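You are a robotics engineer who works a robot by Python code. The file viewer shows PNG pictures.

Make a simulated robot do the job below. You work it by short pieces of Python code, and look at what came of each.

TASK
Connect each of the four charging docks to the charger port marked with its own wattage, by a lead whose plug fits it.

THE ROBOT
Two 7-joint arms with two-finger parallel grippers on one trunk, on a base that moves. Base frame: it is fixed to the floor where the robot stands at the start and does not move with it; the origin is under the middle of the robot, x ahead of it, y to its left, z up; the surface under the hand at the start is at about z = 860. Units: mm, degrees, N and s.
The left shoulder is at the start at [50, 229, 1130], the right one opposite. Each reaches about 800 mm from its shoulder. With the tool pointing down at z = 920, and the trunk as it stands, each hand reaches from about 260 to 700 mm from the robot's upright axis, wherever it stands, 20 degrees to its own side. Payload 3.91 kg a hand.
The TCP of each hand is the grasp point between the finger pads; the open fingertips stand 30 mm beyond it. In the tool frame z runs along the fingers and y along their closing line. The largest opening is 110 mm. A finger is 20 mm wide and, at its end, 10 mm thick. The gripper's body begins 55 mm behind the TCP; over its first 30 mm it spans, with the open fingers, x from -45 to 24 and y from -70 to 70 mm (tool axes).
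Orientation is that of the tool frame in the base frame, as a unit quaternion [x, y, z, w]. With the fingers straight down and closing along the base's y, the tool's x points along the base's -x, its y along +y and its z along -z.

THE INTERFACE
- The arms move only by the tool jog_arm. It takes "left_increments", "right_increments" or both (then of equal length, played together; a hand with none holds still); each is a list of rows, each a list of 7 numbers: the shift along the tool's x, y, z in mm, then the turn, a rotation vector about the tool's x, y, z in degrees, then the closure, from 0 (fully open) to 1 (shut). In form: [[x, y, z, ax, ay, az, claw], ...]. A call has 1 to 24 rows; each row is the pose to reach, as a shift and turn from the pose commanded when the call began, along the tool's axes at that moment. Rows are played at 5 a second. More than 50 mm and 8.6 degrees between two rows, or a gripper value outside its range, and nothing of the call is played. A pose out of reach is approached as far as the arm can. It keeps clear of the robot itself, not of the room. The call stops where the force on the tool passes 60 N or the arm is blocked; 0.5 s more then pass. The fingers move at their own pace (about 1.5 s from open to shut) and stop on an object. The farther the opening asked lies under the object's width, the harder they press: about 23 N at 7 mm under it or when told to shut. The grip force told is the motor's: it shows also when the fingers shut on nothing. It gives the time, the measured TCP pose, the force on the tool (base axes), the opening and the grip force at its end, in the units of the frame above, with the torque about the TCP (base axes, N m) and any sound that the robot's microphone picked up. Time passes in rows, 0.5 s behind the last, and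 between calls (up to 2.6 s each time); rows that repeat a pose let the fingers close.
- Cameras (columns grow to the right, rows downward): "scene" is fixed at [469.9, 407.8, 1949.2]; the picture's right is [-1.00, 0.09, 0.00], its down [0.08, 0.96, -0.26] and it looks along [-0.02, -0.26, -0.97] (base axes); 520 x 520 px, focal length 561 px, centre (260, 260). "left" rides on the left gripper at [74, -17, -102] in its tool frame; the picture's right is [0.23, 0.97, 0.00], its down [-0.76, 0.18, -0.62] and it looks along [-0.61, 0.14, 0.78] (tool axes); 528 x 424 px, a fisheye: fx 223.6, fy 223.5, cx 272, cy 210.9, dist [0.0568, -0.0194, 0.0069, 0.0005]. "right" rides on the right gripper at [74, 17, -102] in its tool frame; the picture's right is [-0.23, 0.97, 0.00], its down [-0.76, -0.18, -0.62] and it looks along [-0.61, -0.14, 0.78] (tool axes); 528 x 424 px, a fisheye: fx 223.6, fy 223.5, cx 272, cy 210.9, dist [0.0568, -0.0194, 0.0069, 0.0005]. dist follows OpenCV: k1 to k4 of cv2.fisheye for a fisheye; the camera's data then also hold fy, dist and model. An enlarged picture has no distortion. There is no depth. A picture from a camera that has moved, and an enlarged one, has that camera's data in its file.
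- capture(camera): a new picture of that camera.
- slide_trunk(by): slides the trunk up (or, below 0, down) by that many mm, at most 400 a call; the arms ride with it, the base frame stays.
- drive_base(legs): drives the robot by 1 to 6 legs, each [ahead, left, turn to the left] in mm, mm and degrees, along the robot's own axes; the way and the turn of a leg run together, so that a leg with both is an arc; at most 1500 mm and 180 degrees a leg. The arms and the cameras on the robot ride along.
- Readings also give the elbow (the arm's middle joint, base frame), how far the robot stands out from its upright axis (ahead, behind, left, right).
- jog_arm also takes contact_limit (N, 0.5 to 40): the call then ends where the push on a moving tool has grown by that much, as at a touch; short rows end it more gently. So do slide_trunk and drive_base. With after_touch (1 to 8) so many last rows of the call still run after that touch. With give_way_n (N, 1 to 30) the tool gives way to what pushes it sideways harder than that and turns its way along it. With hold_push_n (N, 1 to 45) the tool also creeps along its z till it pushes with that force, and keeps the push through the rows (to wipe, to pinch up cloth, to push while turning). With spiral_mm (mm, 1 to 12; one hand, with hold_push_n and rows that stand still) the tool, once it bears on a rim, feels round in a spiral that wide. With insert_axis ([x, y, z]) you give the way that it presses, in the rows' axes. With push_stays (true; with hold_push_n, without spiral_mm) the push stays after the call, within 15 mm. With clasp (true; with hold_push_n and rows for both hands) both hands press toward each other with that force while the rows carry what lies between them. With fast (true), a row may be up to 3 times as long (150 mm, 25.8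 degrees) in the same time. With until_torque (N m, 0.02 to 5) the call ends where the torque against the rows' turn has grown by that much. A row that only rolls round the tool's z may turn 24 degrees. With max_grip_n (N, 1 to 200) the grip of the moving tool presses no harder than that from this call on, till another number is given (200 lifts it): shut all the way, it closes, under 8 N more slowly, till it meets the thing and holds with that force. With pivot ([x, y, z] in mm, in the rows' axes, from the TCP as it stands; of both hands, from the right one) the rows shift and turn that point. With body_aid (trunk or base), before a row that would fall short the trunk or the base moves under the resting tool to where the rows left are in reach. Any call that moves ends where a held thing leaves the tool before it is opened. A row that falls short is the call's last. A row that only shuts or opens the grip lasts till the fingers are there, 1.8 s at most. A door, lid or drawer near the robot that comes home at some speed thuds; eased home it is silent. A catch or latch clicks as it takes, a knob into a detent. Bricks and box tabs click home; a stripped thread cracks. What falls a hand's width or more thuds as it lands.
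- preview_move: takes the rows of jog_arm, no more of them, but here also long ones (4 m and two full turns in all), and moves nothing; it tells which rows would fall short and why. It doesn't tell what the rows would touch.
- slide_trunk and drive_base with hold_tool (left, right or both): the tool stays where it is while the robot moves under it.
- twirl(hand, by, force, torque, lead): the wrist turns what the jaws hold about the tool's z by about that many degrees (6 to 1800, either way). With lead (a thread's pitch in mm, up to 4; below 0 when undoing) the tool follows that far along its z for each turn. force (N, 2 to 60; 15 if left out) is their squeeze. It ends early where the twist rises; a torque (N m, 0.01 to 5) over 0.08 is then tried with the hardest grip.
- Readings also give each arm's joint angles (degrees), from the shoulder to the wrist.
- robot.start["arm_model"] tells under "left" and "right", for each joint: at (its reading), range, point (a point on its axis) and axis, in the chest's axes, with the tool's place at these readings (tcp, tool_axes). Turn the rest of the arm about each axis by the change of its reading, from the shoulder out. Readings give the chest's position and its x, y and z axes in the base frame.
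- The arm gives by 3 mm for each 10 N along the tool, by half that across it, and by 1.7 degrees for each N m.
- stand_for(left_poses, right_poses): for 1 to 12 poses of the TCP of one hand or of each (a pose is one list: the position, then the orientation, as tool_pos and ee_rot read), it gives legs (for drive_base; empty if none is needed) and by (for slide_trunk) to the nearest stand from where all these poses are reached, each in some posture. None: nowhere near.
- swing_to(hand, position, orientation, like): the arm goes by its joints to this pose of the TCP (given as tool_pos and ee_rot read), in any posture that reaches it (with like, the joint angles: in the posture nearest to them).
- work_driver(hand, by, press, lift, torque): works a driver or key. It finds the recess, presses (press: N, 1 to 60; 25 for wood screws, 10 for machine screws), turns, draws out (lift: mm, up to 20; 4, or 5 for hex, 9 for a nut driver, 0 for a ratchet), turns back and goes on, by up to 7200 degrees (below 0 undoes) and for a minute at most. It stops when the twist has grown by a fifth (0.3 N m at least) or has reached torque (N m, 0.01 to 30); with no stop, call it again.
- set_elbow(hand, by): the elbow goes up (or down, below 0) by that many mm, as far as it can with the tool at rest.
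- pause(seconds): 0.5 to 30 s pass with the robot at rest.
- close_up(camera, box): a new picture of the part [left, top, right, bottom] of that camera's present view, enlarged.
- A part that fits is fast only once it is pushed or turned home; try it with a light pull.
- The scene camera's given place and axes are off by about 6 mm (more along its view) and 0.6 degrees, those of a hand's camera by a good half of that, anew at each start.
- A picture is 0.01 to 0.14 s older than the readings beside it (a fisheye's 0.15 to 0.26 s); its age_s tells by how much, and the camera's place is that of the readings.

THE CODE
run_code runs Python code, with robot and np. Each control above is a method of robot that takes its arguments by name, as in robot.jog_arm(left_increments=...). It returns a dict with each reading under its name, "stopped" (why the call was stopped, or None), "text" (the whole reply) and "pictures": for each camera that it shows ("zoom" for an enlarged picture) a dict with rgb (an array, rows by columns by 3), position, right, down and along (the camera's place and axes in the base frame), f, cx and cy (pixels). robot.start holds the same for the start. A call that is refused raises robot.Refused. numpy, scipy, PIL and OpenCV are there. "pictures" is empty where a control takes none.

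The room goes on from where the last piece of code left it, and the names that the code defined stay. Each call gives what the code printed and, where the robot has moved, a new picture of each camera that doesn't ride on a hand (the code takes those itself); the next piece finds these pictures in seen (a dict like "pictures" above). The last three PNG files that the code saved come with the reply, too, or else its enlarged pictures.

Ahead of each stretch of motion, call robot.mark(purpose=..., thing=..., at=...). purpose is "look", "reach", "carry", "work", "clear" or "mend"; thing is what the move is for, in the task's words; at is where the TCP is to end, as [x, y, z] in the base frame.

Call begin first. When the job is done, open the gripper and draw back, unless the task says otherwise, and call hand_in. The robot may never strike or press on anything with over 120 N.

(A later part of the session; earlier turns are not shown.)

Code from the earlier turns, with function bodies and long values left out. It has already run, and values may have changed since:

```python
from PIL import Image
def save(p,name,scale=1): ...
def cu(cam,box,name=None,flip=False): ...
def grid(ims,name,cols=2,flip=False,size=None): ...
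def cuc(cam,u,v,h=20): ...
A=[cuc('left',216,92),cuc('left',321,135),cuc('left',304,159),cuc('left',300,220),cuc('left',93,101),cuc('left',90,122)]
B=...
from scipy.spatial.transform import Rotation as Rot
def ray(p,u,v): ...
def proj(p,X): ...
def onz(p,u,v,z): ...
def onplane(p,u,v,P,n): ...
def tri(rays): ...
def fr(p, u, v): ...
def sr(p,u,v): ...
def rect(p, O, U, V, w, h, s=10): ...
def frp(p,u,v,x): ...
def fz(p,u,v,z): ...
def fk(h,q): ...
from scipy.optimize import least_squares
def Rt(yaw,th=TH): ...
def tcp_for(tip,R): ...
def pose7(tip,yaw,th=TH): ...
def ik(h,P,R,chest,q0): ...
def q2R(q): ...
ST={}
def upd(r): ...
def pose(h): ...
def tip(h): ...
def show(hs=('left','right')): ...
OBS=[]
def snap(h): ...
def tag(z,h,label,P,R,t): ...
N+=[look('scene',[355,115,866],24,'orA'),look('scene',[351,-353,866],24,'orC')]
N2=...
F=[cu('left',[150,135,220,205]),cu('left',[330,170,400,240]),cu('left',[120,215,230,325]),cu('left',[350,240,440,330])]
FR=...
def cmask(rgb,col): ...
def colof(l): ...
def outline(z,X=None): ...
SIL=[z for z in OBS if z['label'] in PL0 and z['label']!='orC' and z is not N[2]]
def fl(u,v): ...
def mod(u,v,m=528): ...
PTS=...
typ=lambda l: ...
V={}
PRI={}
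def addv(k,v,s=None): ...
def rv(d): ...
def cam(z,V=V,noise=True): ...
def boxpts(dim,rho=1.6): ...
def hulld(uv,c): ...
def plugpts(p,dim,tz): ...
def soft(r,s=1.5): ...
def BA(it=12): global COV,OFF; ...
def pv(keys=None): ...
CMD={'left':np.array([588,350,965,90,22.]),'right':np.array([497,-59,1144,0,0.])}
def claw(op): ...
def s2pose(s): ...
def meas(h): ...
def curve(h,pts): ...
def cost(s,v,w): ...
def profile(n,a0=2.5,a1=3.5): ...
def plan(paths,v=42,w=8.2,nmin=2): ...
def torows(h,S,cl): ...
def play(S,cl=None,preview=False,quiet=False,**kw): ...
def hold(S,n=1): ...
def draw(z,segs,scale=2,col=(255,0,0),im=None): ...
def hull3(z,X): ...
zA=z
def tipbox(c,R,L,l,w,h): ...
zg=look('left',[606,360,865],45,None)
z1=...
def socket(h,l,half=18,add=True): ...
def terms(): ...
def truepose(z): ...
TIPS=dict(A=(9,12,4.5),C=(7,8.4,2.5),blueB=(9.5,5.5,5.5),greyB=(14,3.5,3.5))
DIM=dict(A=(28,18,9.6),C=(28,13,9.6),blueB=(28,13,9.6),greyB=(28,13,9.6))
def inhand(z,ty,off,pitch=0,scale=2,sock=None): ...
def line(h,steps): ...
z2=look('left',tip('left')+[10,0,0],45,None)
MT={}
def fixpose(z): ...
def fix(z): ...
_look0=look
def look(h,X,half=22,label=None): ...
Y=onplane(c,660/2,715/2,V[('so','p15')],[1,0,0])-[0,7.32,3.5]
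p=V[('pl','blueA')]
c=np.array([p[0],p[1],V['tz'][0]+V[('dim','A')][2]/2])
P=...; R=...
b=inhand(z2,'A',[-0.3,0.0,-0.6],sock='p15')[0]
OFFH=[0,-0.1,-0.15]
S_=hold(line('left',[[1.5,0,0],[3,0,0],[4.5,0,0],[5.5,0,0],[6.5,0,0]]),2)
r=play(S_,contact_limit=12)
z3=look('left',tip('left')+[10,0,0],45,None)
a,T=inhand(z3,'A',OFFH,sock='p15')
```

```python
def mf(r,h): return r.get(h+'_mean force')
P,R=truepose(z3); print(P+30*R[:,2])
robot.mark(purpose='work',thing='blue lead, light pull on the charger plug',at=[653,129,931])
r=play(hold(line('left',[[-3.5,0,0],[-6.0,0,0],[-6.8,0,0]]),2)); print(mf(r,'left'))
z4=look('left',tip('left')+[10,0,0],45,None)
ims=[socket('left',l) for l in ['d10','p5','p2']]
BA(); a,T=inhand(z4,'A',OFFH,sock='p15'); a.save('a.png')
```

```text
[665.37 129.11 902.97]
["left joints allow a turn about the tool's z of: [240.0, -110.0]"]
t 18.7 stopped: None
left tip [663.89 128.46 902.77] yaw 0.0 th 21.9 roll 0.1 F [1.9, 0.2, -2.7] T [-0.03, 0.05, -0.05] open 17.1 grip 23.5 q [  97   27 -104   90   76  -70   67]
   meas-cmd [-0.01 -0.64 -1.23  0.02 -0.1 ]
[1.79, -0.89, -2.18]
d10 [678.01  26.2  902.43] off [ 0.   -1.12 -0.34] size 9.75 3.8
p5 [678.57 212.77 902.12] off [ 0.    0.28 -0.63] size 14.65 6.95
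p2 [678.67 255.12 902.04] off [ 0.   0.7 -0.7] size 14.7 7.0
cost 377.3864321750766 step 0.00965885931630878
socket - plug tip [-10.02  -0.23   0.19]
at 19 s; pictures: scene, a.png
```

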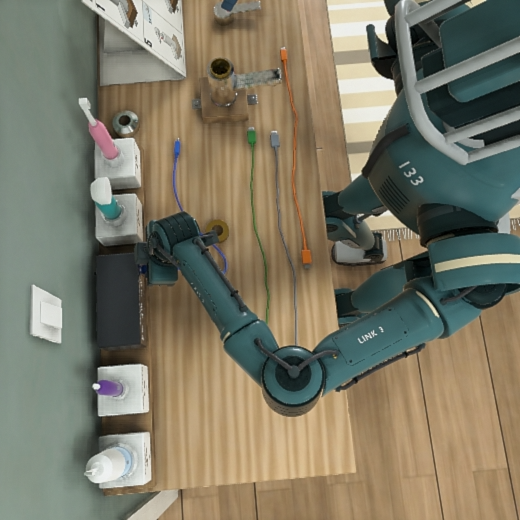

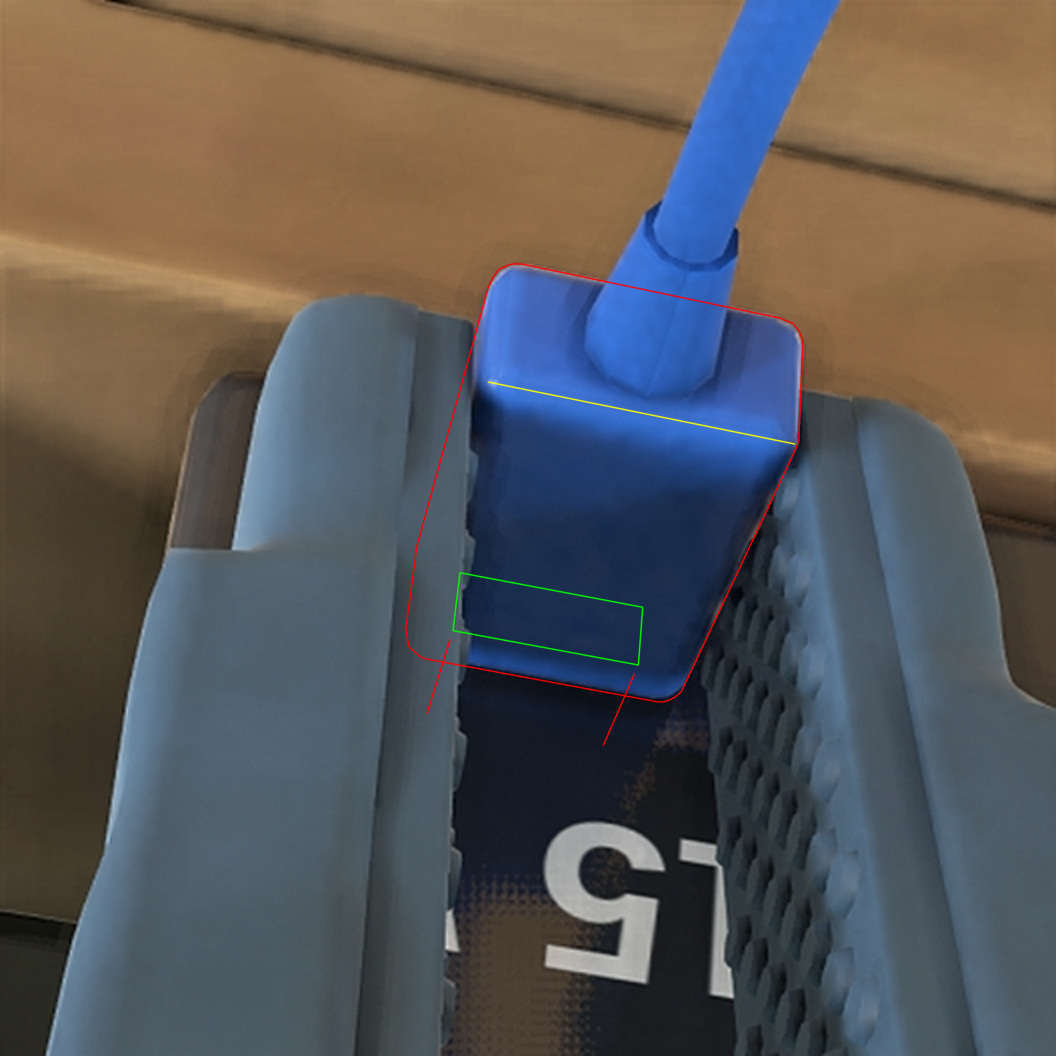

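```python
TIPS['A']=(10,12,4.5)
def locate(l,guess,hands=('scene',),half=24,name='a.png'):
    ty=typ(l); zs=[]; g=np.array(guess,float)
    for h in hands:
        try:
            z=look(h,[g[0],g[1],865],half if np.isscalar(half) else half[h],l); outline(z,[g[0],g[1],865]); zs.append(z)
        except Exception as e: print(h,'no view',e)
    dm=V[('dim',ty)]; tz=V['tz'][0]
    # start from the outline's middle
    g[:2]=onz(cam(zs[-1]),*zs[-1]['c'].mean(0),tz+5)[:2]
    out=None
    for z in zs:
        c=cam(z); s=least_squares(lambda p:soft(hulld(proj(c,plugpts(p,dm,tz)),z['c'])/1.5),g,diff_step=1e-5); print(l,z['hand'],s.x,'rms',np.sqrt(np.mean(s.fun**2)).round(2)); z['fit']=s.x; out=s.x
    grid([Image.fromarray(draw(z,[hull3(z,plugpts(z['fit'],dm,tz))],1)) for z in zs],name,len(zs))
    return out
pB=locate('blueB',[603,-140,-92])
save(cu('scene',[130,110,310,290]),'b.png',2)
```

```text
blueB scene [ 601.78 -142.79  -88.99] rms 1.9
at 19 s; pictures: a.png, b.png
```

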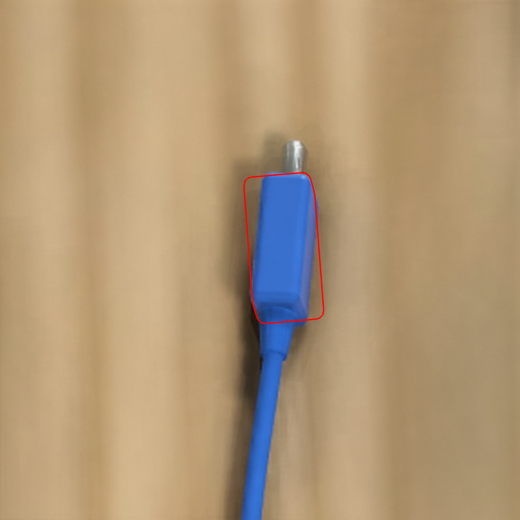

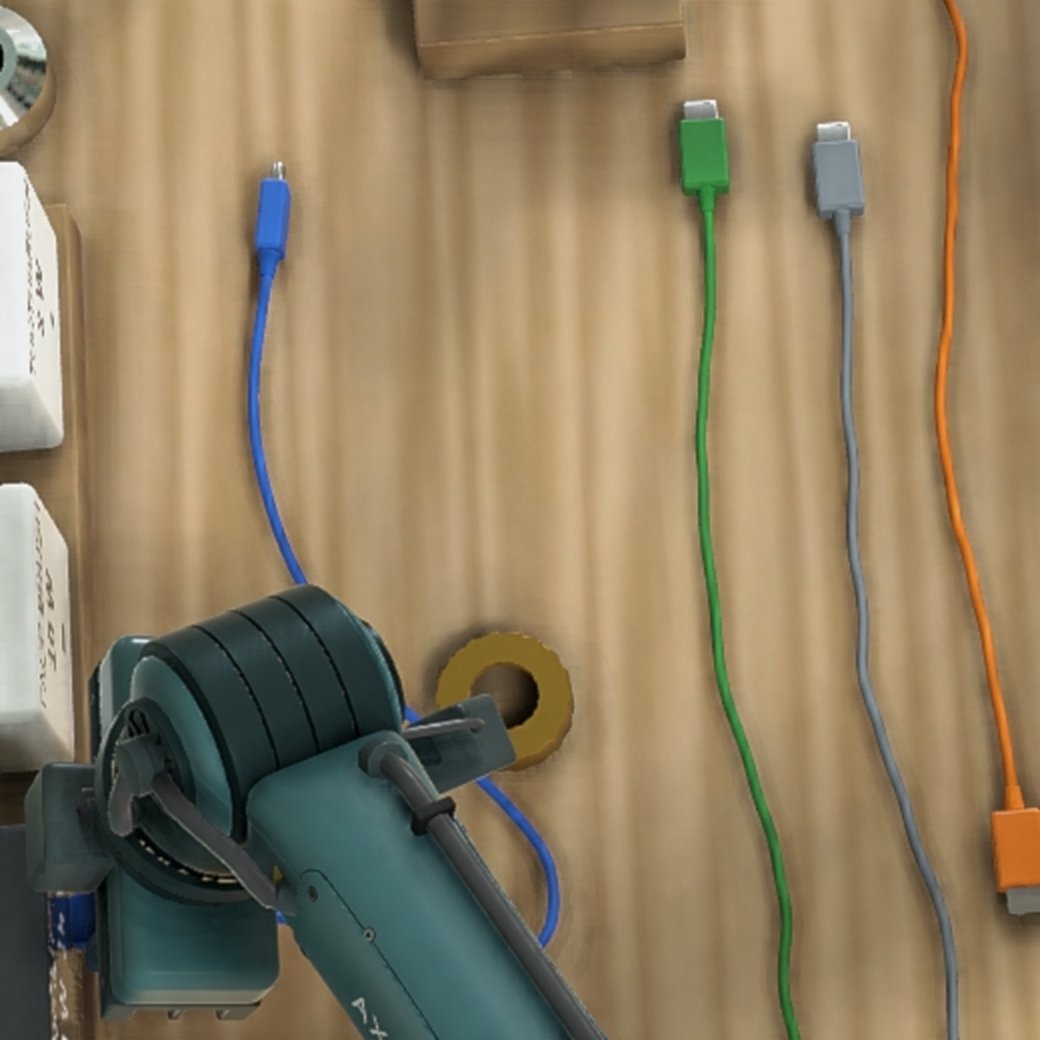

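```python
def plugpts6(p,dim,tz):
    X=boxpts(dim)@(rv([0,0,p[2]])@rv([p[3],0,0])).T; h=-X[:,2].min(); return X+np.array([p[0],p[1],tz+h])
def fitplug(z,g,rolls=(0,45,90,135)):
    dm=V[('dim',typ(z['label']))]; tz=V['tz'][0]; c=cam(z); best=None
    for ro in rolls:
        for dy in (-10,0,10):
            p0=np.array([*onz(c,*z['c'].mean(0),tz+5)[:2],g[2]+dy,ro])
            s=least_squares(lambda d:soft(hulld(proj(c,plugpts6(p0+d-1,dm,tz)),z['c'])/1.5),np.ones(4),diff_step=1e-2)
            if best is None or s.cost<best[0]: best=(s.cost,p0+s.x-1)
    z['fit']=best[1]; print(z['label'],z['hand'],best[1],'cost',round(best[0],1))
    return best[1],Image.fromarray(draw(z,[hull3(z,plugpts6(best[1],dm,tz))],1))
def locate(l,guess,h='scene',half=24,rolls=(0,45,90,135)):
    X=[guess[0],guess[1],865]; z=look(h,X,half,l); outline(z,X); p,im=fitplug(z,guess,rolls); return p,im,z
pB,im,_=locate('blueB',[602,-143,-98]); im.save('a.png')
yw=pB[2]
S_=plan({'left':[[654,129,928,0,22],[615,95,975,-20,22],[595,-70,960,yw+12,22],[pB[0],pB[1]+8,915,yw,22]]})
r=play(S_,preview=True); print(S_['left'])
```

```text
blueB scene [ 601.53 -141.13  -98.36   87.27] cost 12.6
16 rows: every row is in reach
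[[ 659.85  128.47  912.98   -0.35   22.  ]
 [ 647.35  122.09  934.43   -4.07   22.  ]
 [ 631.73  109.2   954.73  -11.57   22.  ]
 [ 622.52   93.31  963.75  -19.28   22.  ]
 [ 616.58   75.87  967.66  -26.99   22.  ]
 [ 612.18   57.69  969.16  -34.7    22.  ]
 [ 608.74   39.05  969.17  -42.41   22.  ]
 [ 605.96   20.1   968.14  -50.12   22.  ]
 [ 603.65    0.77  966.23  -57.83   22.  ]
 [ 601.68  -19.54  963.03  -65.54   22.  ]
 [ 600.12  -41.23  958.1   -73.25   22.  ]
 [ 599.14  -64.82  950.75  -80.96   22.  ]
 [ 599.04  -90.57  940.04  -88.47   22.  ]
 [ 599.9  -113.07  928.06  -94.13   22.  ]
 [ 601.02 -127.9   918.64  -97.34   22.  ]
 [ 601.53 -133.13  915.    -98.36   22.  ]]
at 19 s; pictures: scene, a.png
```

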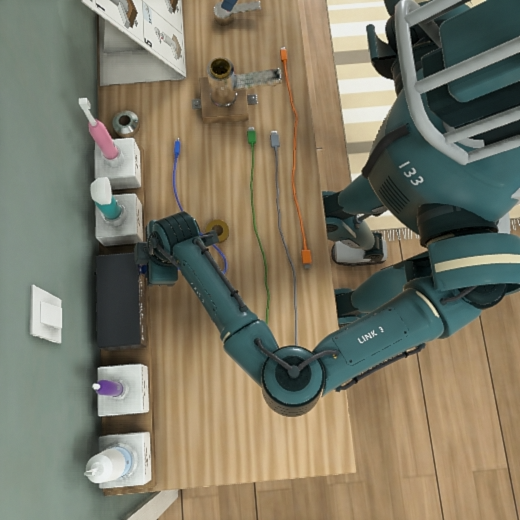

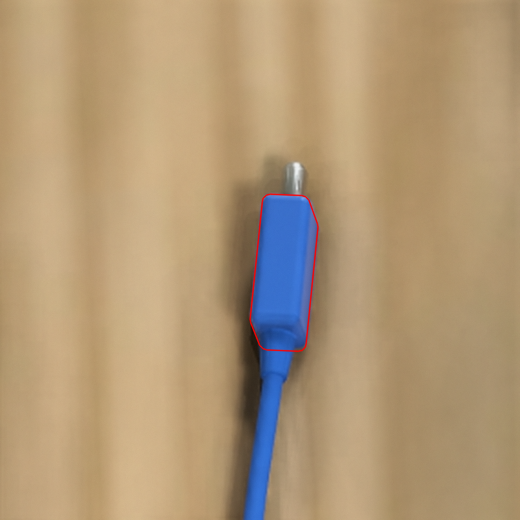

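```python
robot.mark(purpose='clear',thing='blue lead, charger plug',at=[653,129,931])
r=play({'left':CMD['left'][None]},{'left':claw(34)},quiet=True)
robot.mark(purpose='reach',thing='blue lead, pin plug',at=[603,-130,894])
r=play(S_)
pB,im,zB0=locate('blueB',pB,'left',34,rolls=(90,)); im.resize((1056,1056)).save('a.png')
save(cu('scene',[100,170,280,350]),'b.png',2)
```

```text
["left joints allow a turn about the tool's z of: [240.0, -110.0]"]
["left joints allow a turn about the tool's z of: [130.0, -220.0]"]
t 23.1 stopped: None
left tip [ 603.17 -133.06  916.07] yaw -98.7 th 21.9 roll -0.3 F [0.0, 0.4, 0.6] T [-0.03, -0.03, 0.0] open 34.2 grip 0.0 q [ 88  -7 -90  52 103 -73 -41]
   meas-cmd [ 1.63  0.07  1.07 -0.29 -0.06]
blueB left [ 603.54 -143.12  -98.72   88.98] cost 22.4
at 23 s; pictures: scene, a.png, b.png
```

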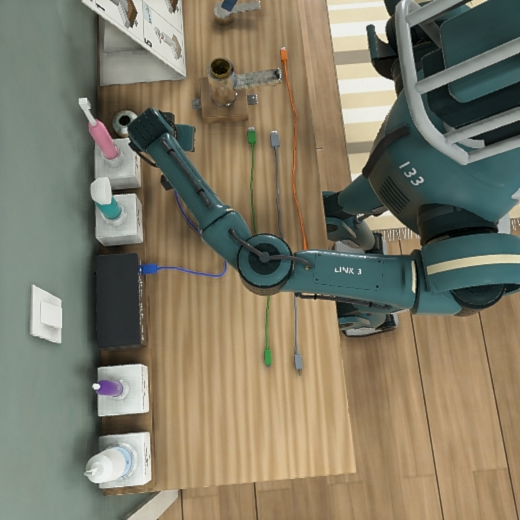

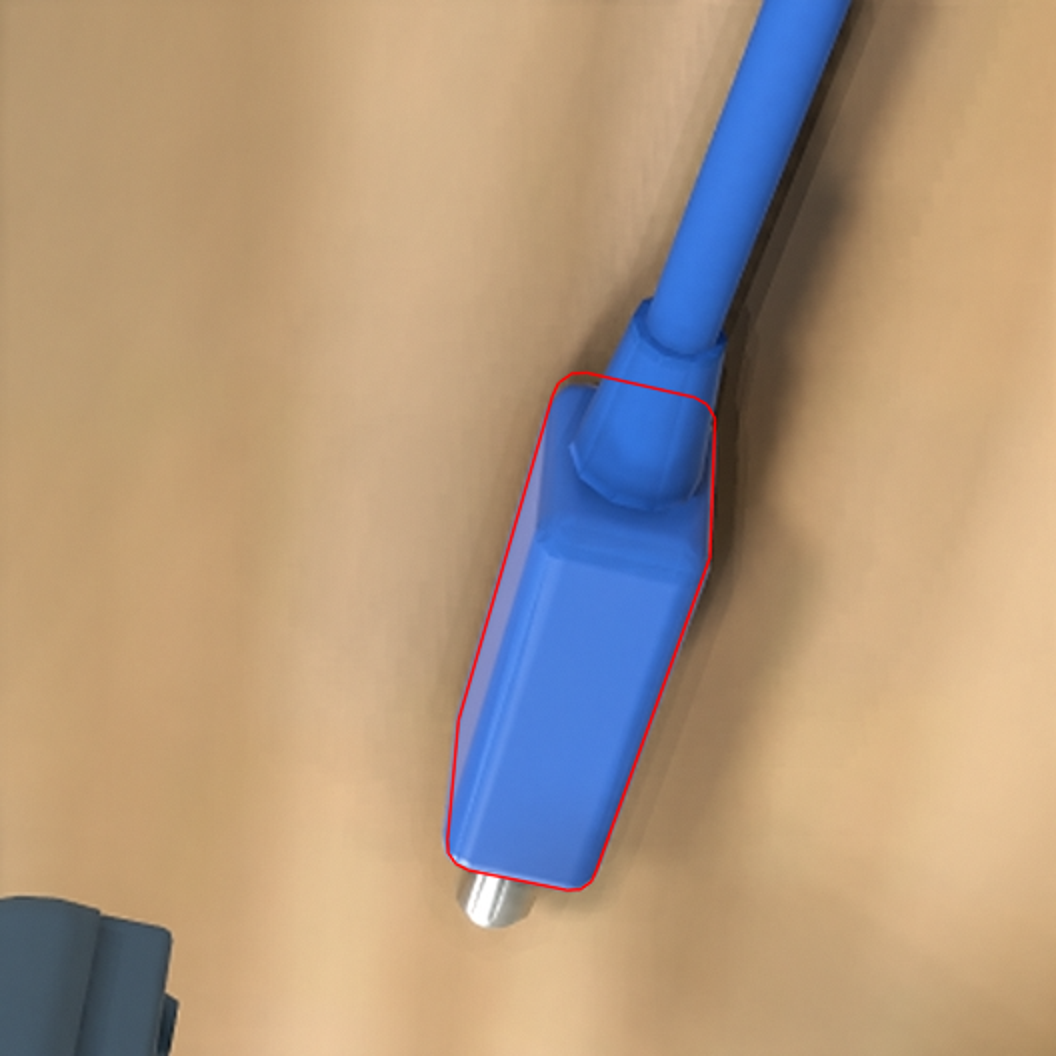

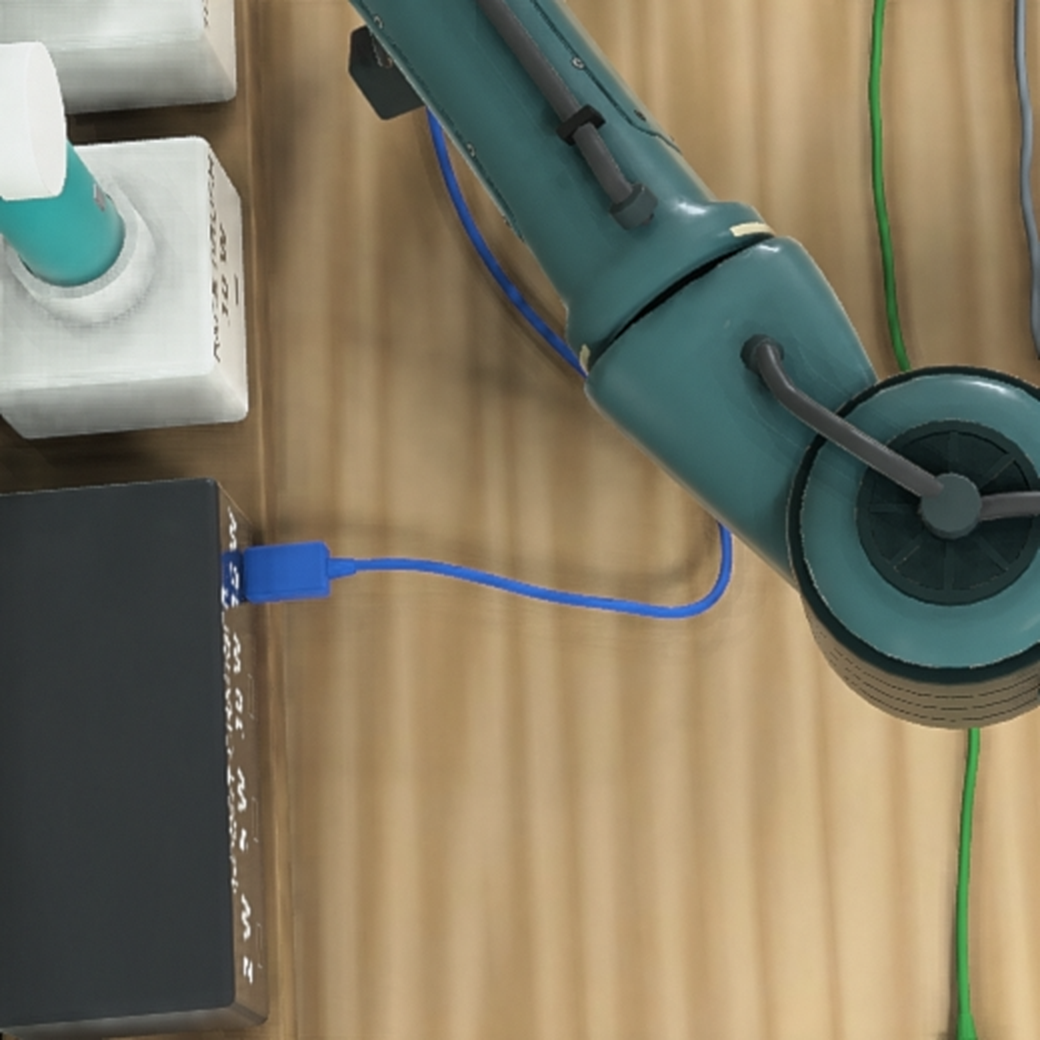

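```python
def ztip(z):
    P,R=truepose(z); return np.r_[P+30*R[:,2],np.degrees(np.arctan2(-R[0,1],R[1,1])),np.degrees(np.arctan2(-R[2,0],-R[2,2]))]
def rel(h,z,target):
    # command that brings the fingertip, now seen at ztip(z), to target
    return CMD[h]+np.array(target,float)-ztip(z)
print(ztip(zB0))
tg=rel('left',zB0,[pB[0],pB[1],865.6,pB[2],22]); print(tg)
S_=hold(plan({'left':[[tg[0],tg[1],890,tg[3],tg[4]],tg]},v=16),1)
robot.mark(purpose='reach',thing='blue lead, pin plug',at=[605,-132,893])
r=play(S_,{'left':claw(28)})
p_,im,zB1=locate('blueB',pB,'left',45,rolls=(90,)); im.resize((1056,1056)).save('a.png'); print(ztip(zB1))
```

```text
[ 602.41 -133.06  915.43  -98.6    22.01]
[ 602.67 -143.19  865.17  -98.48   21.99]
["left joints allow a turn about the tool's z of: [120.0, -220.0]"]
t 24.8 stopped: None
left tip [ 603.08 -144.21  865.18] yaw -98.5 th 22.0 roll 0.1 F [0.5, 1.1, -0.3] T [-0.02, -0.03, 0.0] open 28.1 grip 0.0 q [ 83 -10 -91  48 100 -69 -44]
   meas-cmd [ 0.41 -1.02  0.01 -0.01 -0.02]
blueB left [ 603.61 -139.38  -97.4    90.24] cost 31.4
[ 603.44 -143.31  865.48  -98.54   22.05]
at 25 s; pictures: scene, a.png
```

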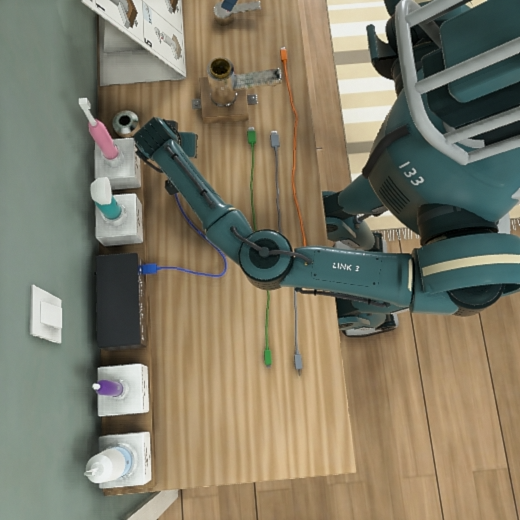

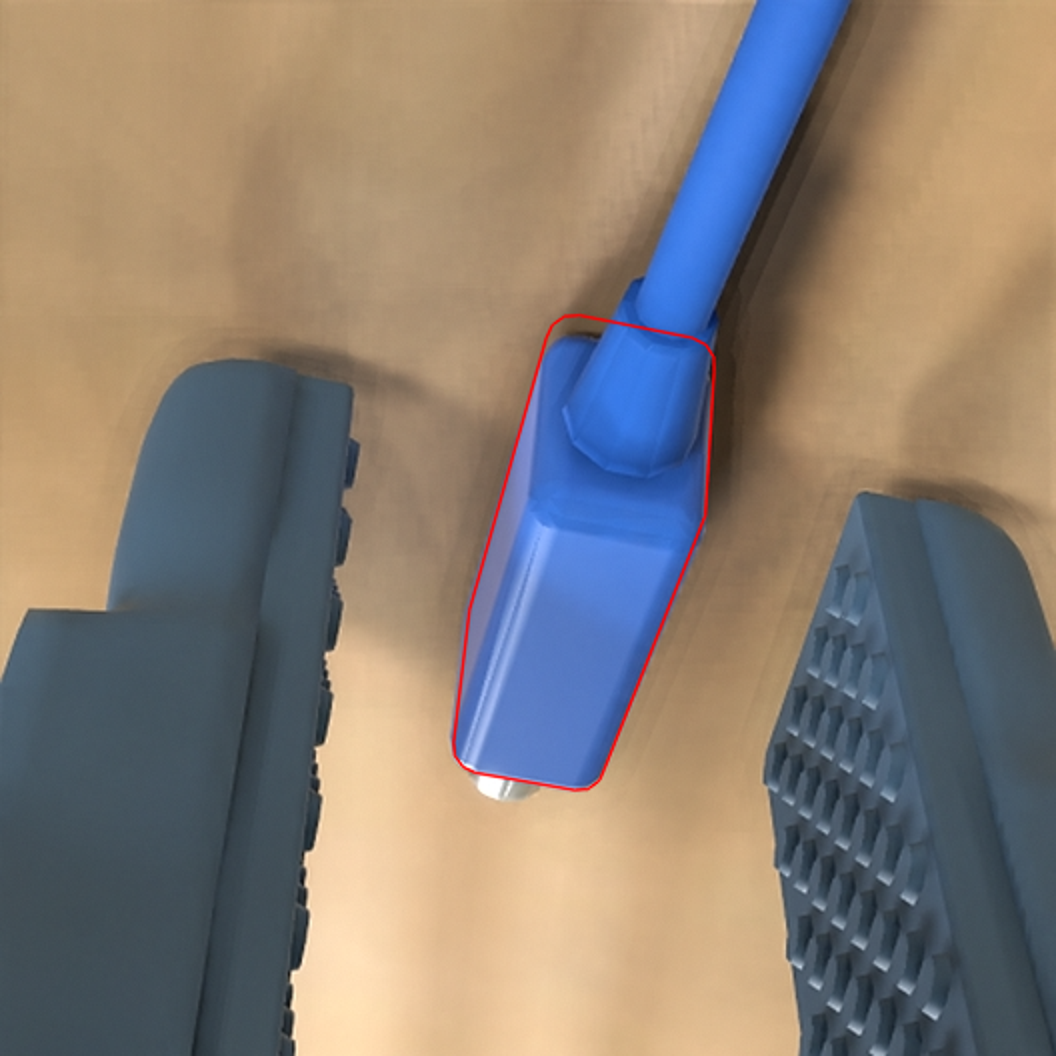

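```python
save(robot.capture(camera='left')['pictures']['left'],'b.png',2)
SIL6=[]
_terms1=terms
def noboot(z,p,ty):
    # drop outline points near the cable boot
    c=cam(z); dm=V[('dim',ty)]; X=plugpts6(p,dm,V['tz'][0]); ctr=(X.max(0)+X.min(0))/2; ax=rv([0,0,p[2]])[:,0]
    B_=np.array([ctr-ax*(dm[0]/2+s) for s in np.linspace(0,12,13)]); uv=proj(c,B_); sc=c['f']/np.dot(ctr-c['position'],c['along'])
    d=np.linalg.norm(z['c'][:,None]-uv[None],axis=2).min(1); z['c']=z['c'][d>4.6*sc]
def terms():
    T=_terms1()
    for z,key,ty in SIL6:
        if z['hand']!='scene' and ('n',z['hand'],z['t']) not in V: addv(('n',z['hand'],z['t']),[0]*6,[.5]*3+[.08]*3)
        T.append(([('m',z['hand']),('n',z['hand'],z['t']),key,('dim',ty),'tz'],
          lambda z=z,key=key,ty=ty: 0.35*soft(hulld(proj(cam(z),plugpts6(V[key],V[('dim',ty)],V['tz'][0])),z['c'])/1.5)))
    return T
for z in SIL:
    if not z.get('nb'): noboot(z,np.r_[V[('pl',z['label'])],0],typ(z['label'])); z['nb']=1
key=('pl6','blueB2'); addv(key,[603.5,-142,-98.4,90],[10,10,10,1])
for z in [zB0,zB1]: noboot(z,z['fit'],'blueB'); SIL6.append((z,key,'blueB'))
ims=[]
for l in ['greenA']:
    p=V[('pl',l)]; g=look('left',[p[0],p[1],865],26,l); outline(g,[p[0],p[1],865]); noboot(g,np.r_[p,0],'A'); g['nb']=1; SIL.append(g)
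im=socket('left','d2',22)
BA(); pv([('m','left'),key,('dim','A'),('dim','blueB'),('dim','C'),'tz','line']); print(ztip(zB0),ztip(zB1),ztip(zA))
grid([Image.fromarray(draw(g,[hull3(g,plugpts(V[('pl','greenA')],V[('dim','A')],V['tz'][0]))],1)),im]+[Image.fromarray(draw(z,[hull3(z,plugpts6(V[key],V[('dim','blueB')],V['tz'][0]))],1)) for z in [zB0,zB1]],'a.png')
```

```text
d2 [677.75 -91.52 902.61] off [ 0.    0.74 -0.1 ] size 4.55 4.4
cost 261.0605432291225 step 0.27778166583511976
('m', 'left') [ 0.06 -2.78  2.97 -0.31  0.05  0.14] +- [0.23 0.18 0.42 0.05 0.07 0.06]
('pl6', 'blueB2') [ 603.   -142.86  -97.81   89.74] +- [0.38 0.57 0.56 0.85]
('dim', 'A') [27.73 17.44  9.76] +- [0.16 0.09 0.17]
('dim', 'blueB') [27.67 13.25  9.56] +- [0.33 0.18 0.19]
('dim', 'C') [27.7  13.2   9.79] +- [0.23 0.19 0.22]
tz [859.54] +- [0.51]
line [678.95 902.13   0.05  42.01] +- [0.3  0.48 0.06 0.08]
[ 602.05 -130.93  914.26  -97.89   23.45] [ 602.87 -143.22  866.76  -98.5    22.11] [606.12 359.4  865.07  90.07  22.  ]
at 25 s; pictures: b.png, a.png
```

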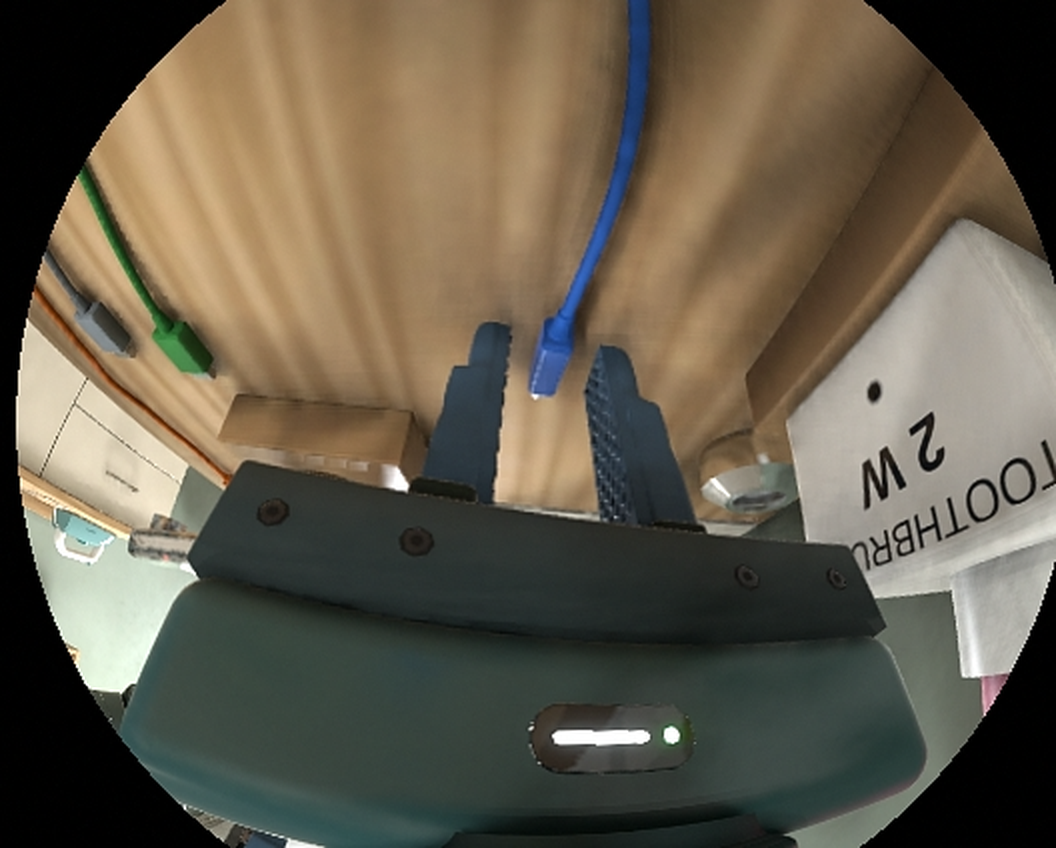

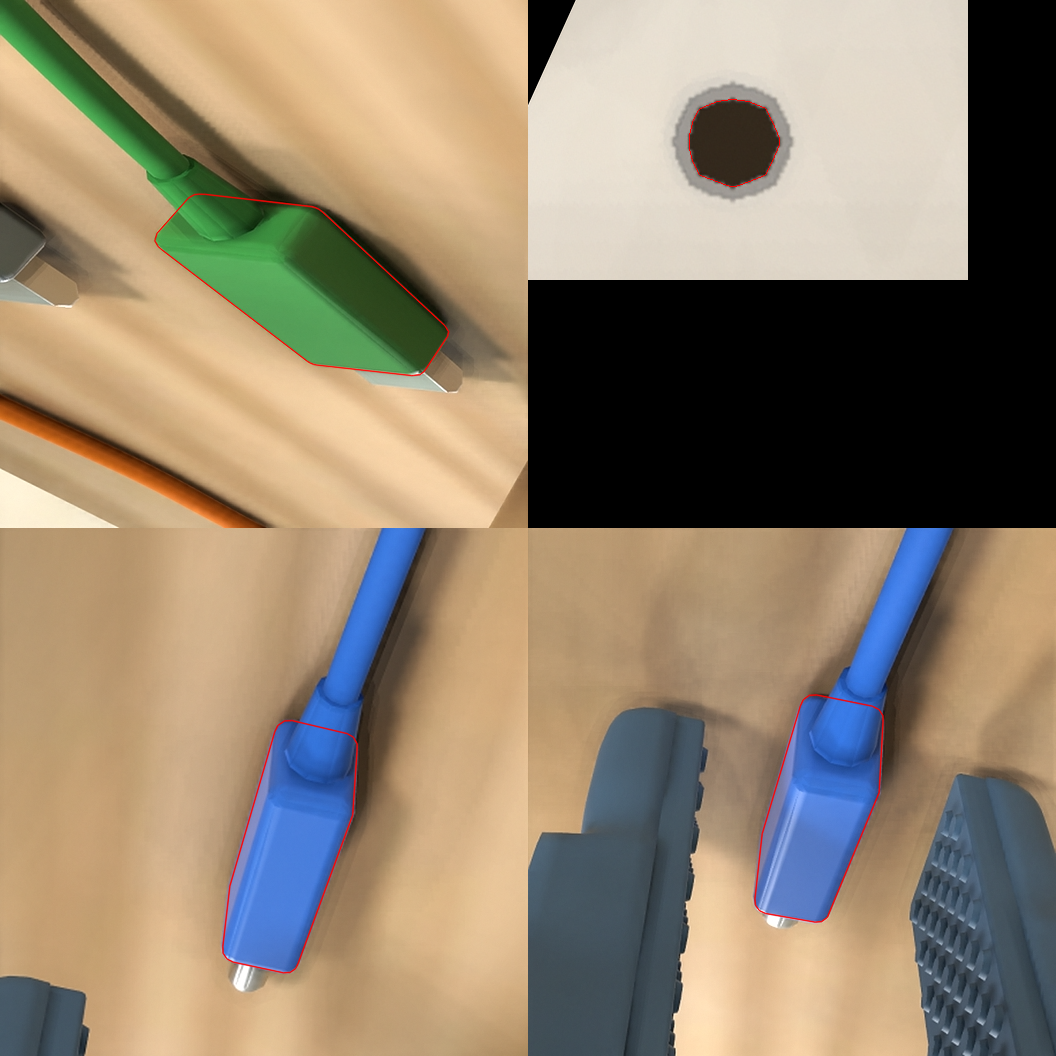

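```python
_terms2=terms
def terms():
    _terms2(); return _terms2()
BA(); pv([('m','left'),key,('dim','A'),('dim','blueB'),('dim','C'),'tz','line']+[k for k in V if k[0]=='n']); print(ztip(zB0),ztip(zB1),ztip(zA),ztip(z4))
def heldoff(z,p,ty):
    X=plugpts6(p,V[('dim',ty)],V['tz'][0]); c=(X.max(0)+X.min(0))/2; P,R=truepose(z); return Rt(0)@R.T@(c-P-30*R[:,2])
print(heldoff(zB1,V[key],'blueB'),heldoff(zA,np.r_[V[('pl','blueA')],0],'A'))
```

```text
cost 260.73273561496524 step 0.06872787440845941
('m', 'left') [ 0.11 -2.81  2.93 -0.31  0.04  0.13] +- [0.23 0.18 0.41 0.05 0.07 0.05]
('pl6', 'blueB2') [ 603.11 -143.39  -98.26   89.81] +- [0.31 0.52 0.41 0.81]
('dim', 'A') [27.72 17.43  9.8 ] +- [0.16 0.09 0.17]
('dim', 'blueB') [27.68 13.22  9.58] +- [0.31 0.18 0.17]
('dim', 'C') [27.7  13.2   9.78] +- [0.23 0.19 0.22]
tz [859.57] +- [0.5]
line [678.99 902.2    0.03  42.02] +- [0.28 0.47 0.06 0.07]
('n', 'left', 0) [-0.39 -0.5  -0.15  0.02  0.06 -0.05] +- [0.39 0.37 0.36 0.05 0.06 0.04]
('n', 'right', 0) [ 0.08 -0.02  0.24  0.03 -0.01 -0.  ] +- [0.38 0.4  0.4  0.07 0.07 0.06]
('n', 'left', 6.3) [-0.06 -0.46 -0.67 -0.   -0.09  0.09] +- [0.31 0.31 0.25 0.07 0.07 0.06]
('n', 'right', 6.3) [ 0.12 -0.07  0.44 -0.02 -0.03  0.01] +- [0.4  0.38 0.33 0.07 0.07 0.06]
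('n', 'left', 8.7) [ 0.14  0.08  0.01 -0.01  0.11 -0.04] +- [0.3  0.31 0.22 0.08 0.06 0.07]
('n', 'left', 13.0) [ 0.07  0.52 -0.29  0.02  0.01  0.03] +- [0.22 0.21 0.21 0.04 0.08 0.04]
('n', 'left', 16.0) [-1.18 -0.4   0.12  0.02  0.01  0.01] +- [0.22 0.22 0.2  0.05 0.08 0.06]
('n', 'left', 17.6) [ 1.02  0.12 -0.37  0.03 -0.01 -0.02] +- [0.22 0.22 0.2  0.05 0.08 0.06]
('n', 'left', 18.7) [ 0.92  0.45 -0.18  0.06 -0.01 -0.04] +- [0.22 0.22 0.2  0.05 0.08 0.06]
('n', 'left', 24.8) [-0.36 -0.11  1.34 -0.05  0.13  0.02] +- [0.3  0.34 0.23 0.08 0.07 0.07]
('n', 'left', 23.1) [-0.29  0.47 -0.5   0.02  0.01  0.01] +- [0.31 0.42 0.41 0.08 0.08 0.08]
[ 602.12 -132.58  914.93  -98.6    21.99] [ 603.02 -143.45  866.83  -98.51   22.12] [606.09 359.42 865.09  90.07  22.  ] [665.37 128.93 902.68  -0.01  21.96]
[-0.07  0.09 -0.64] [-0.04 -0.32 -0.62]
at 25 s; pictures: none, as the robot has not moved
```

```python
OFFB=[-0.07,0,-0.5]
r=play({'left':CMD['left'][None]},{'left':1.0})
zg=look('left',tip('left'),45,None); DIM['blueB']=(27.8,9.6,13.2)
inhand(zg,'blueB',OFFB)[0].save('a.png')
S_=plan({'left':[[602,-135,930,-96,22],[570,-20,1060,-55,22],[560,200,1085,-10,22],[575,370,1010,0,22],[600,415,935,0,22]]})
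r=play(S_,preview=True); print(S_['left'])
```

```text
["left joints allow a turn about the tool's z of: [120.0, -220.0]"]
t 25.6 stopped: None
left tip [ 603.08 -144.31  865.08] yaw -98.5 th 22.0 roll 0.1 F [0.1, 0.2, 0.7] T [0.01, 0.03, 0.02] open 8.9 grip 22.4 q [ 83 -10 -91  48 100 -69 -44]
   meas-cmd [ 0.41 -1.12 -0.09 -0.01 -0.02]
21 rows: every row is in reach
[[ 602.45 -141.56  875.04  -97.96   21.99]
 [ 600.95 -134.27  899.89  -95.53   22.  ]
 [ 596.95 -116.91  934.24  -89.7    22.  ]
 [ 591.67  -93.68  965.42  -82.09   22.  ]
 [ 586.4   -68.89  990.71  -74.27   22.  ]
 [ 581.41  -42.91 1011.86  -66.46   22.  ]
 [ 576.82  -15.34 1029.81  -58.64   22.  ]
 [ 572.81   14.42 1044.8   -50.82   22.  ]
 [ 569.48   47.   1056.62  -43.     22.  ]
 [ 566.92   83.18 1064.83  -35.19   22.  ]
 [ 565.29  123.57 1068.7   -27.48   22.  ]
 [ 564.83  164.77 1067.61  -20.7    22.  ]
 [ 565.41  205.48 1062.15  -15.05   22.  ]
 [ 566.94  245.28 1052.93  -10.46   22.  ]
 [ 569.62  283.75 1039.92   -6.8    22.  ]
 [ 573.7   320.26 1022.84   -3.95   22.  ]
 [ 579.44  353.95 1001.39   -1.89   22.  ]
 [ 586.82  382.98  976.22   -0.62   22.  ]
 [ 593.6   401.75  954.57   -0.12   22.  ]
 [ 598.23  411.69  940.33   -0.01   22.  ]
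 [ 600.    415.    935.      0.     22.  ]]
at 26 s; pictures: scene, a.png
```

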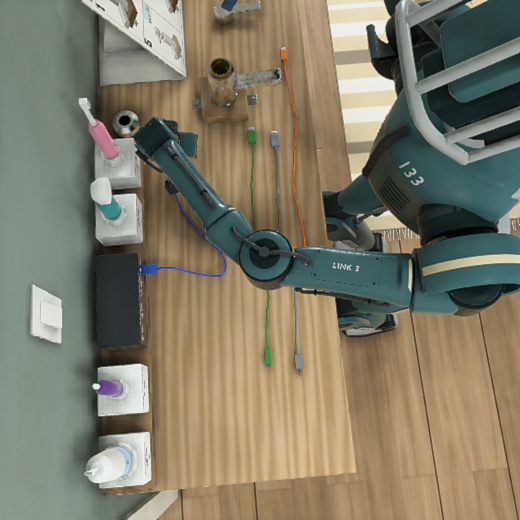

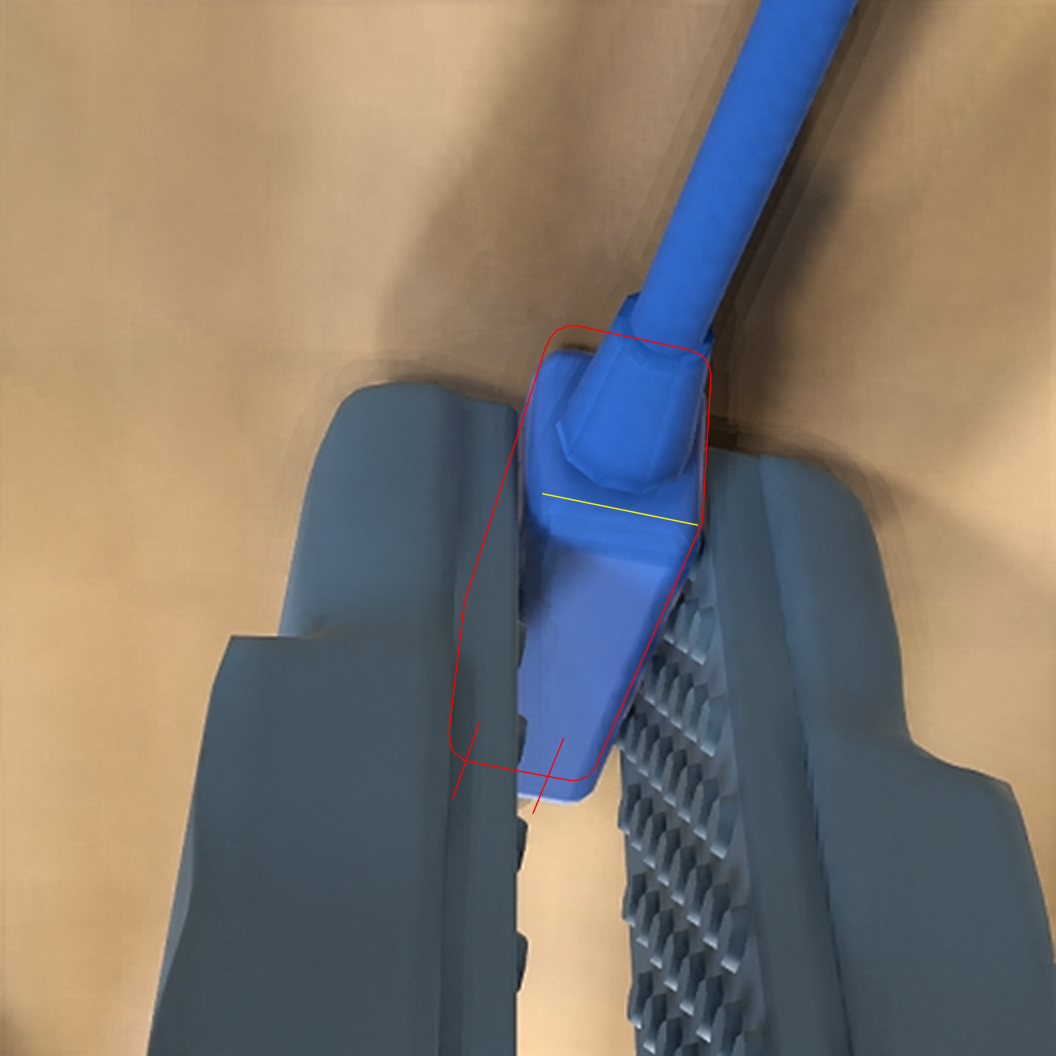

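```python
ST['time']=ST['time']+0.01
p=V[('pl','greenA')]; g=look('left',[p[0],p[1],865],26,'greenA'); outline(g,[p[0],p[1],865]); noboot(g,np.r_[p,0],'A'); g['nb']=1; SIL.append(g)
im=socket('left','d2',22)
PRI[('n','left',24.8)]=(np.zeros(6),np.array([1,1,3,.08,.08,.08])); PRI[('n','left',16.0)]=(np.zeros(6),np.array([3,1,1,.08,.2,.08]))
zg=look('left',tip('left'),45,None)
BA(); pv([('m','left'),key,'tz','line']); print(ztip(zB1),ztip(zg)); o=heldoff(zg,V[key],'blueB'); print(o)
inhand(zg,'blueB',[o[0],0,o[2]])[0].save('a.png')
```

```text
d2 [678.9  -92.61 903.13] off [0.   0.39 0.92] size 4.65 4.5
cost 250.8423669478203 step 0.007486137218157025
('m', 'left') [ 0.12 -2.84  3.15 -0.32  0.    0.11] +- [0.22 0.18 0.4  0.05 0.07 0.05]
('pl6', 'blueB2') [ 602.99 -143.44  -98.24   89.83] +- [0.31 0.51 0.41 0.81]
tz [859.76] +- [0.5]
line [678.85 902.43   0.01  42.  ] +- [0.28 0.47 0.06 0.07]
[ 602.89 -143.2   867.28  -98.51   22.11] [ 603.   -143.31  865.27  -98.51   22.08]
[0.13 0.01 1.11]
at 26 s; pictures: a.png
```

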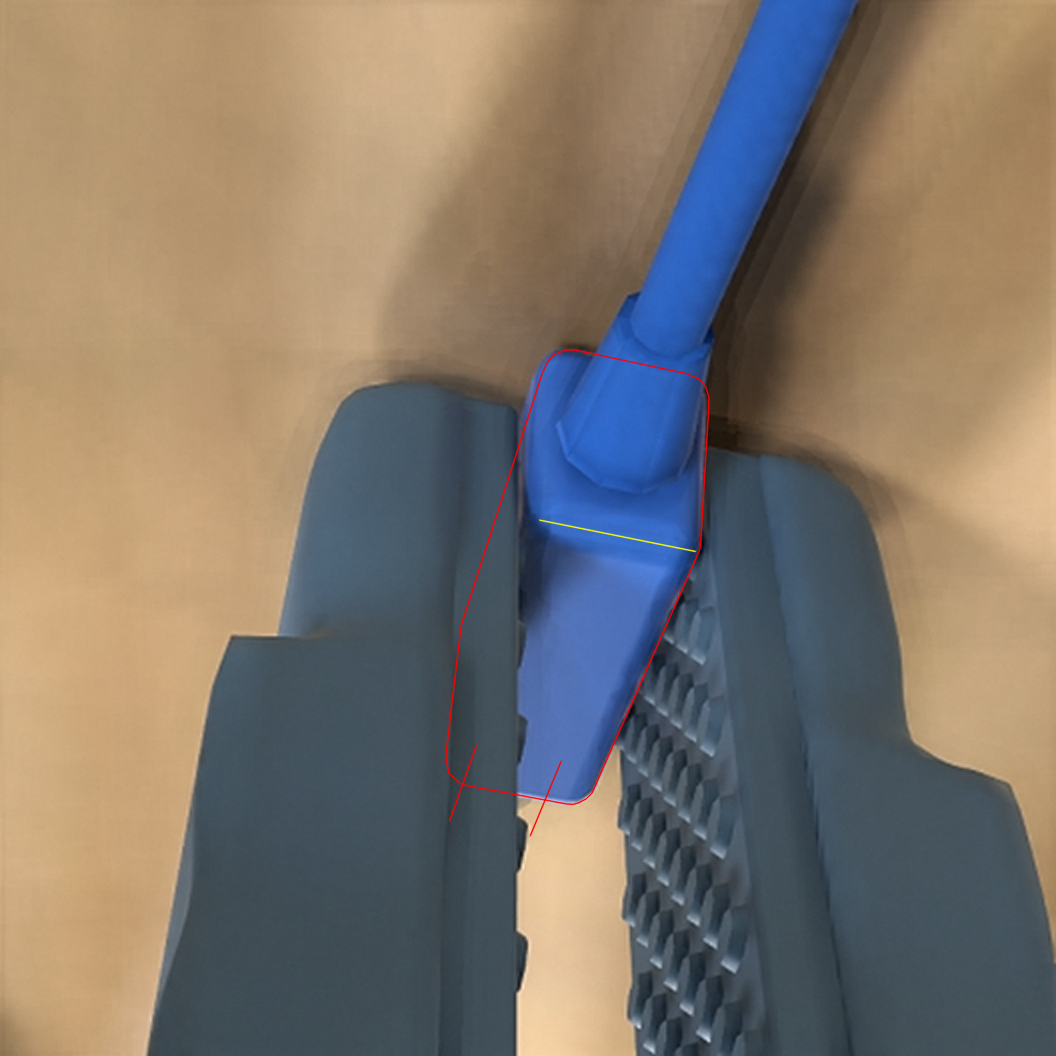

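```python
OFFB=[0.1,-0.1,1.1]
z1['t']=13.001; addv(('n','left',13.001),[0]*6,[3,1,1,.08,.08,.08])
PRI[('n','left',23.1)]=(np.zeros(6),np.array([1,2,2,.08,.08,.3]))
robot.mark(purpose='carry',thing='blue lead, pin plug to the 15 W dock',at=[624,476,929])
r=play(S_)
```

```text
["left joints allow a turn about the tool's z of: [200.0, -140.0]"]
t 30.4 stopped: None
left tip [599.94 416.09 935.44] yaw -0.1 th 21.8 roll 0.0 F [-0.1, 0.2, -0.2] T [-0.01, -0.01, 0.03] open 8.9 grip 22.9 q [ 103   73 -104  103   82  -69   31]
   meas-cmd [-0.06  1.09  0.44 -0.11 -0.21]
at 30 s; pictures: scene
```

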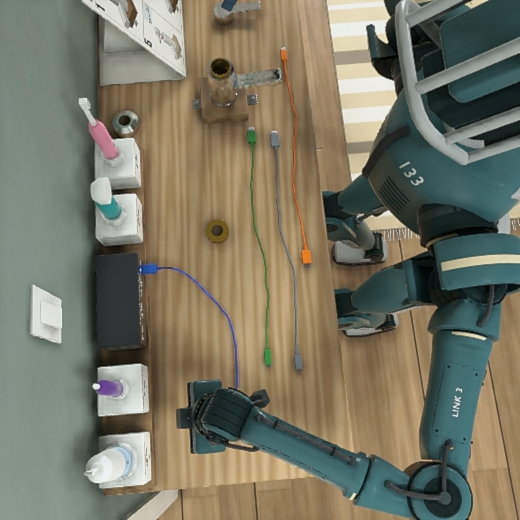

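```python
save(robot.capture(camera='left')['pictures']['left'],'a.png',2)
save(cu('scene',[100,240,320,460]),'b.png',2)
ims=[socket('left',l) for l in ['d15','d5','p2']]; grid(ims,'c.png',3)
```

```text
d15 [678.86 478.48 902.65] off [0.   1.86 0.24] size 3.0 5.8
d5 [678.9  356.94 902.85] off [0.   0.3  0.42] size 9.7 3.75
p2 [678.86 255.2  902.85] off [0.   0.59 0.44] size 14.6 6.95
at 30 s; pictures: a.png, b.png, c.png
```

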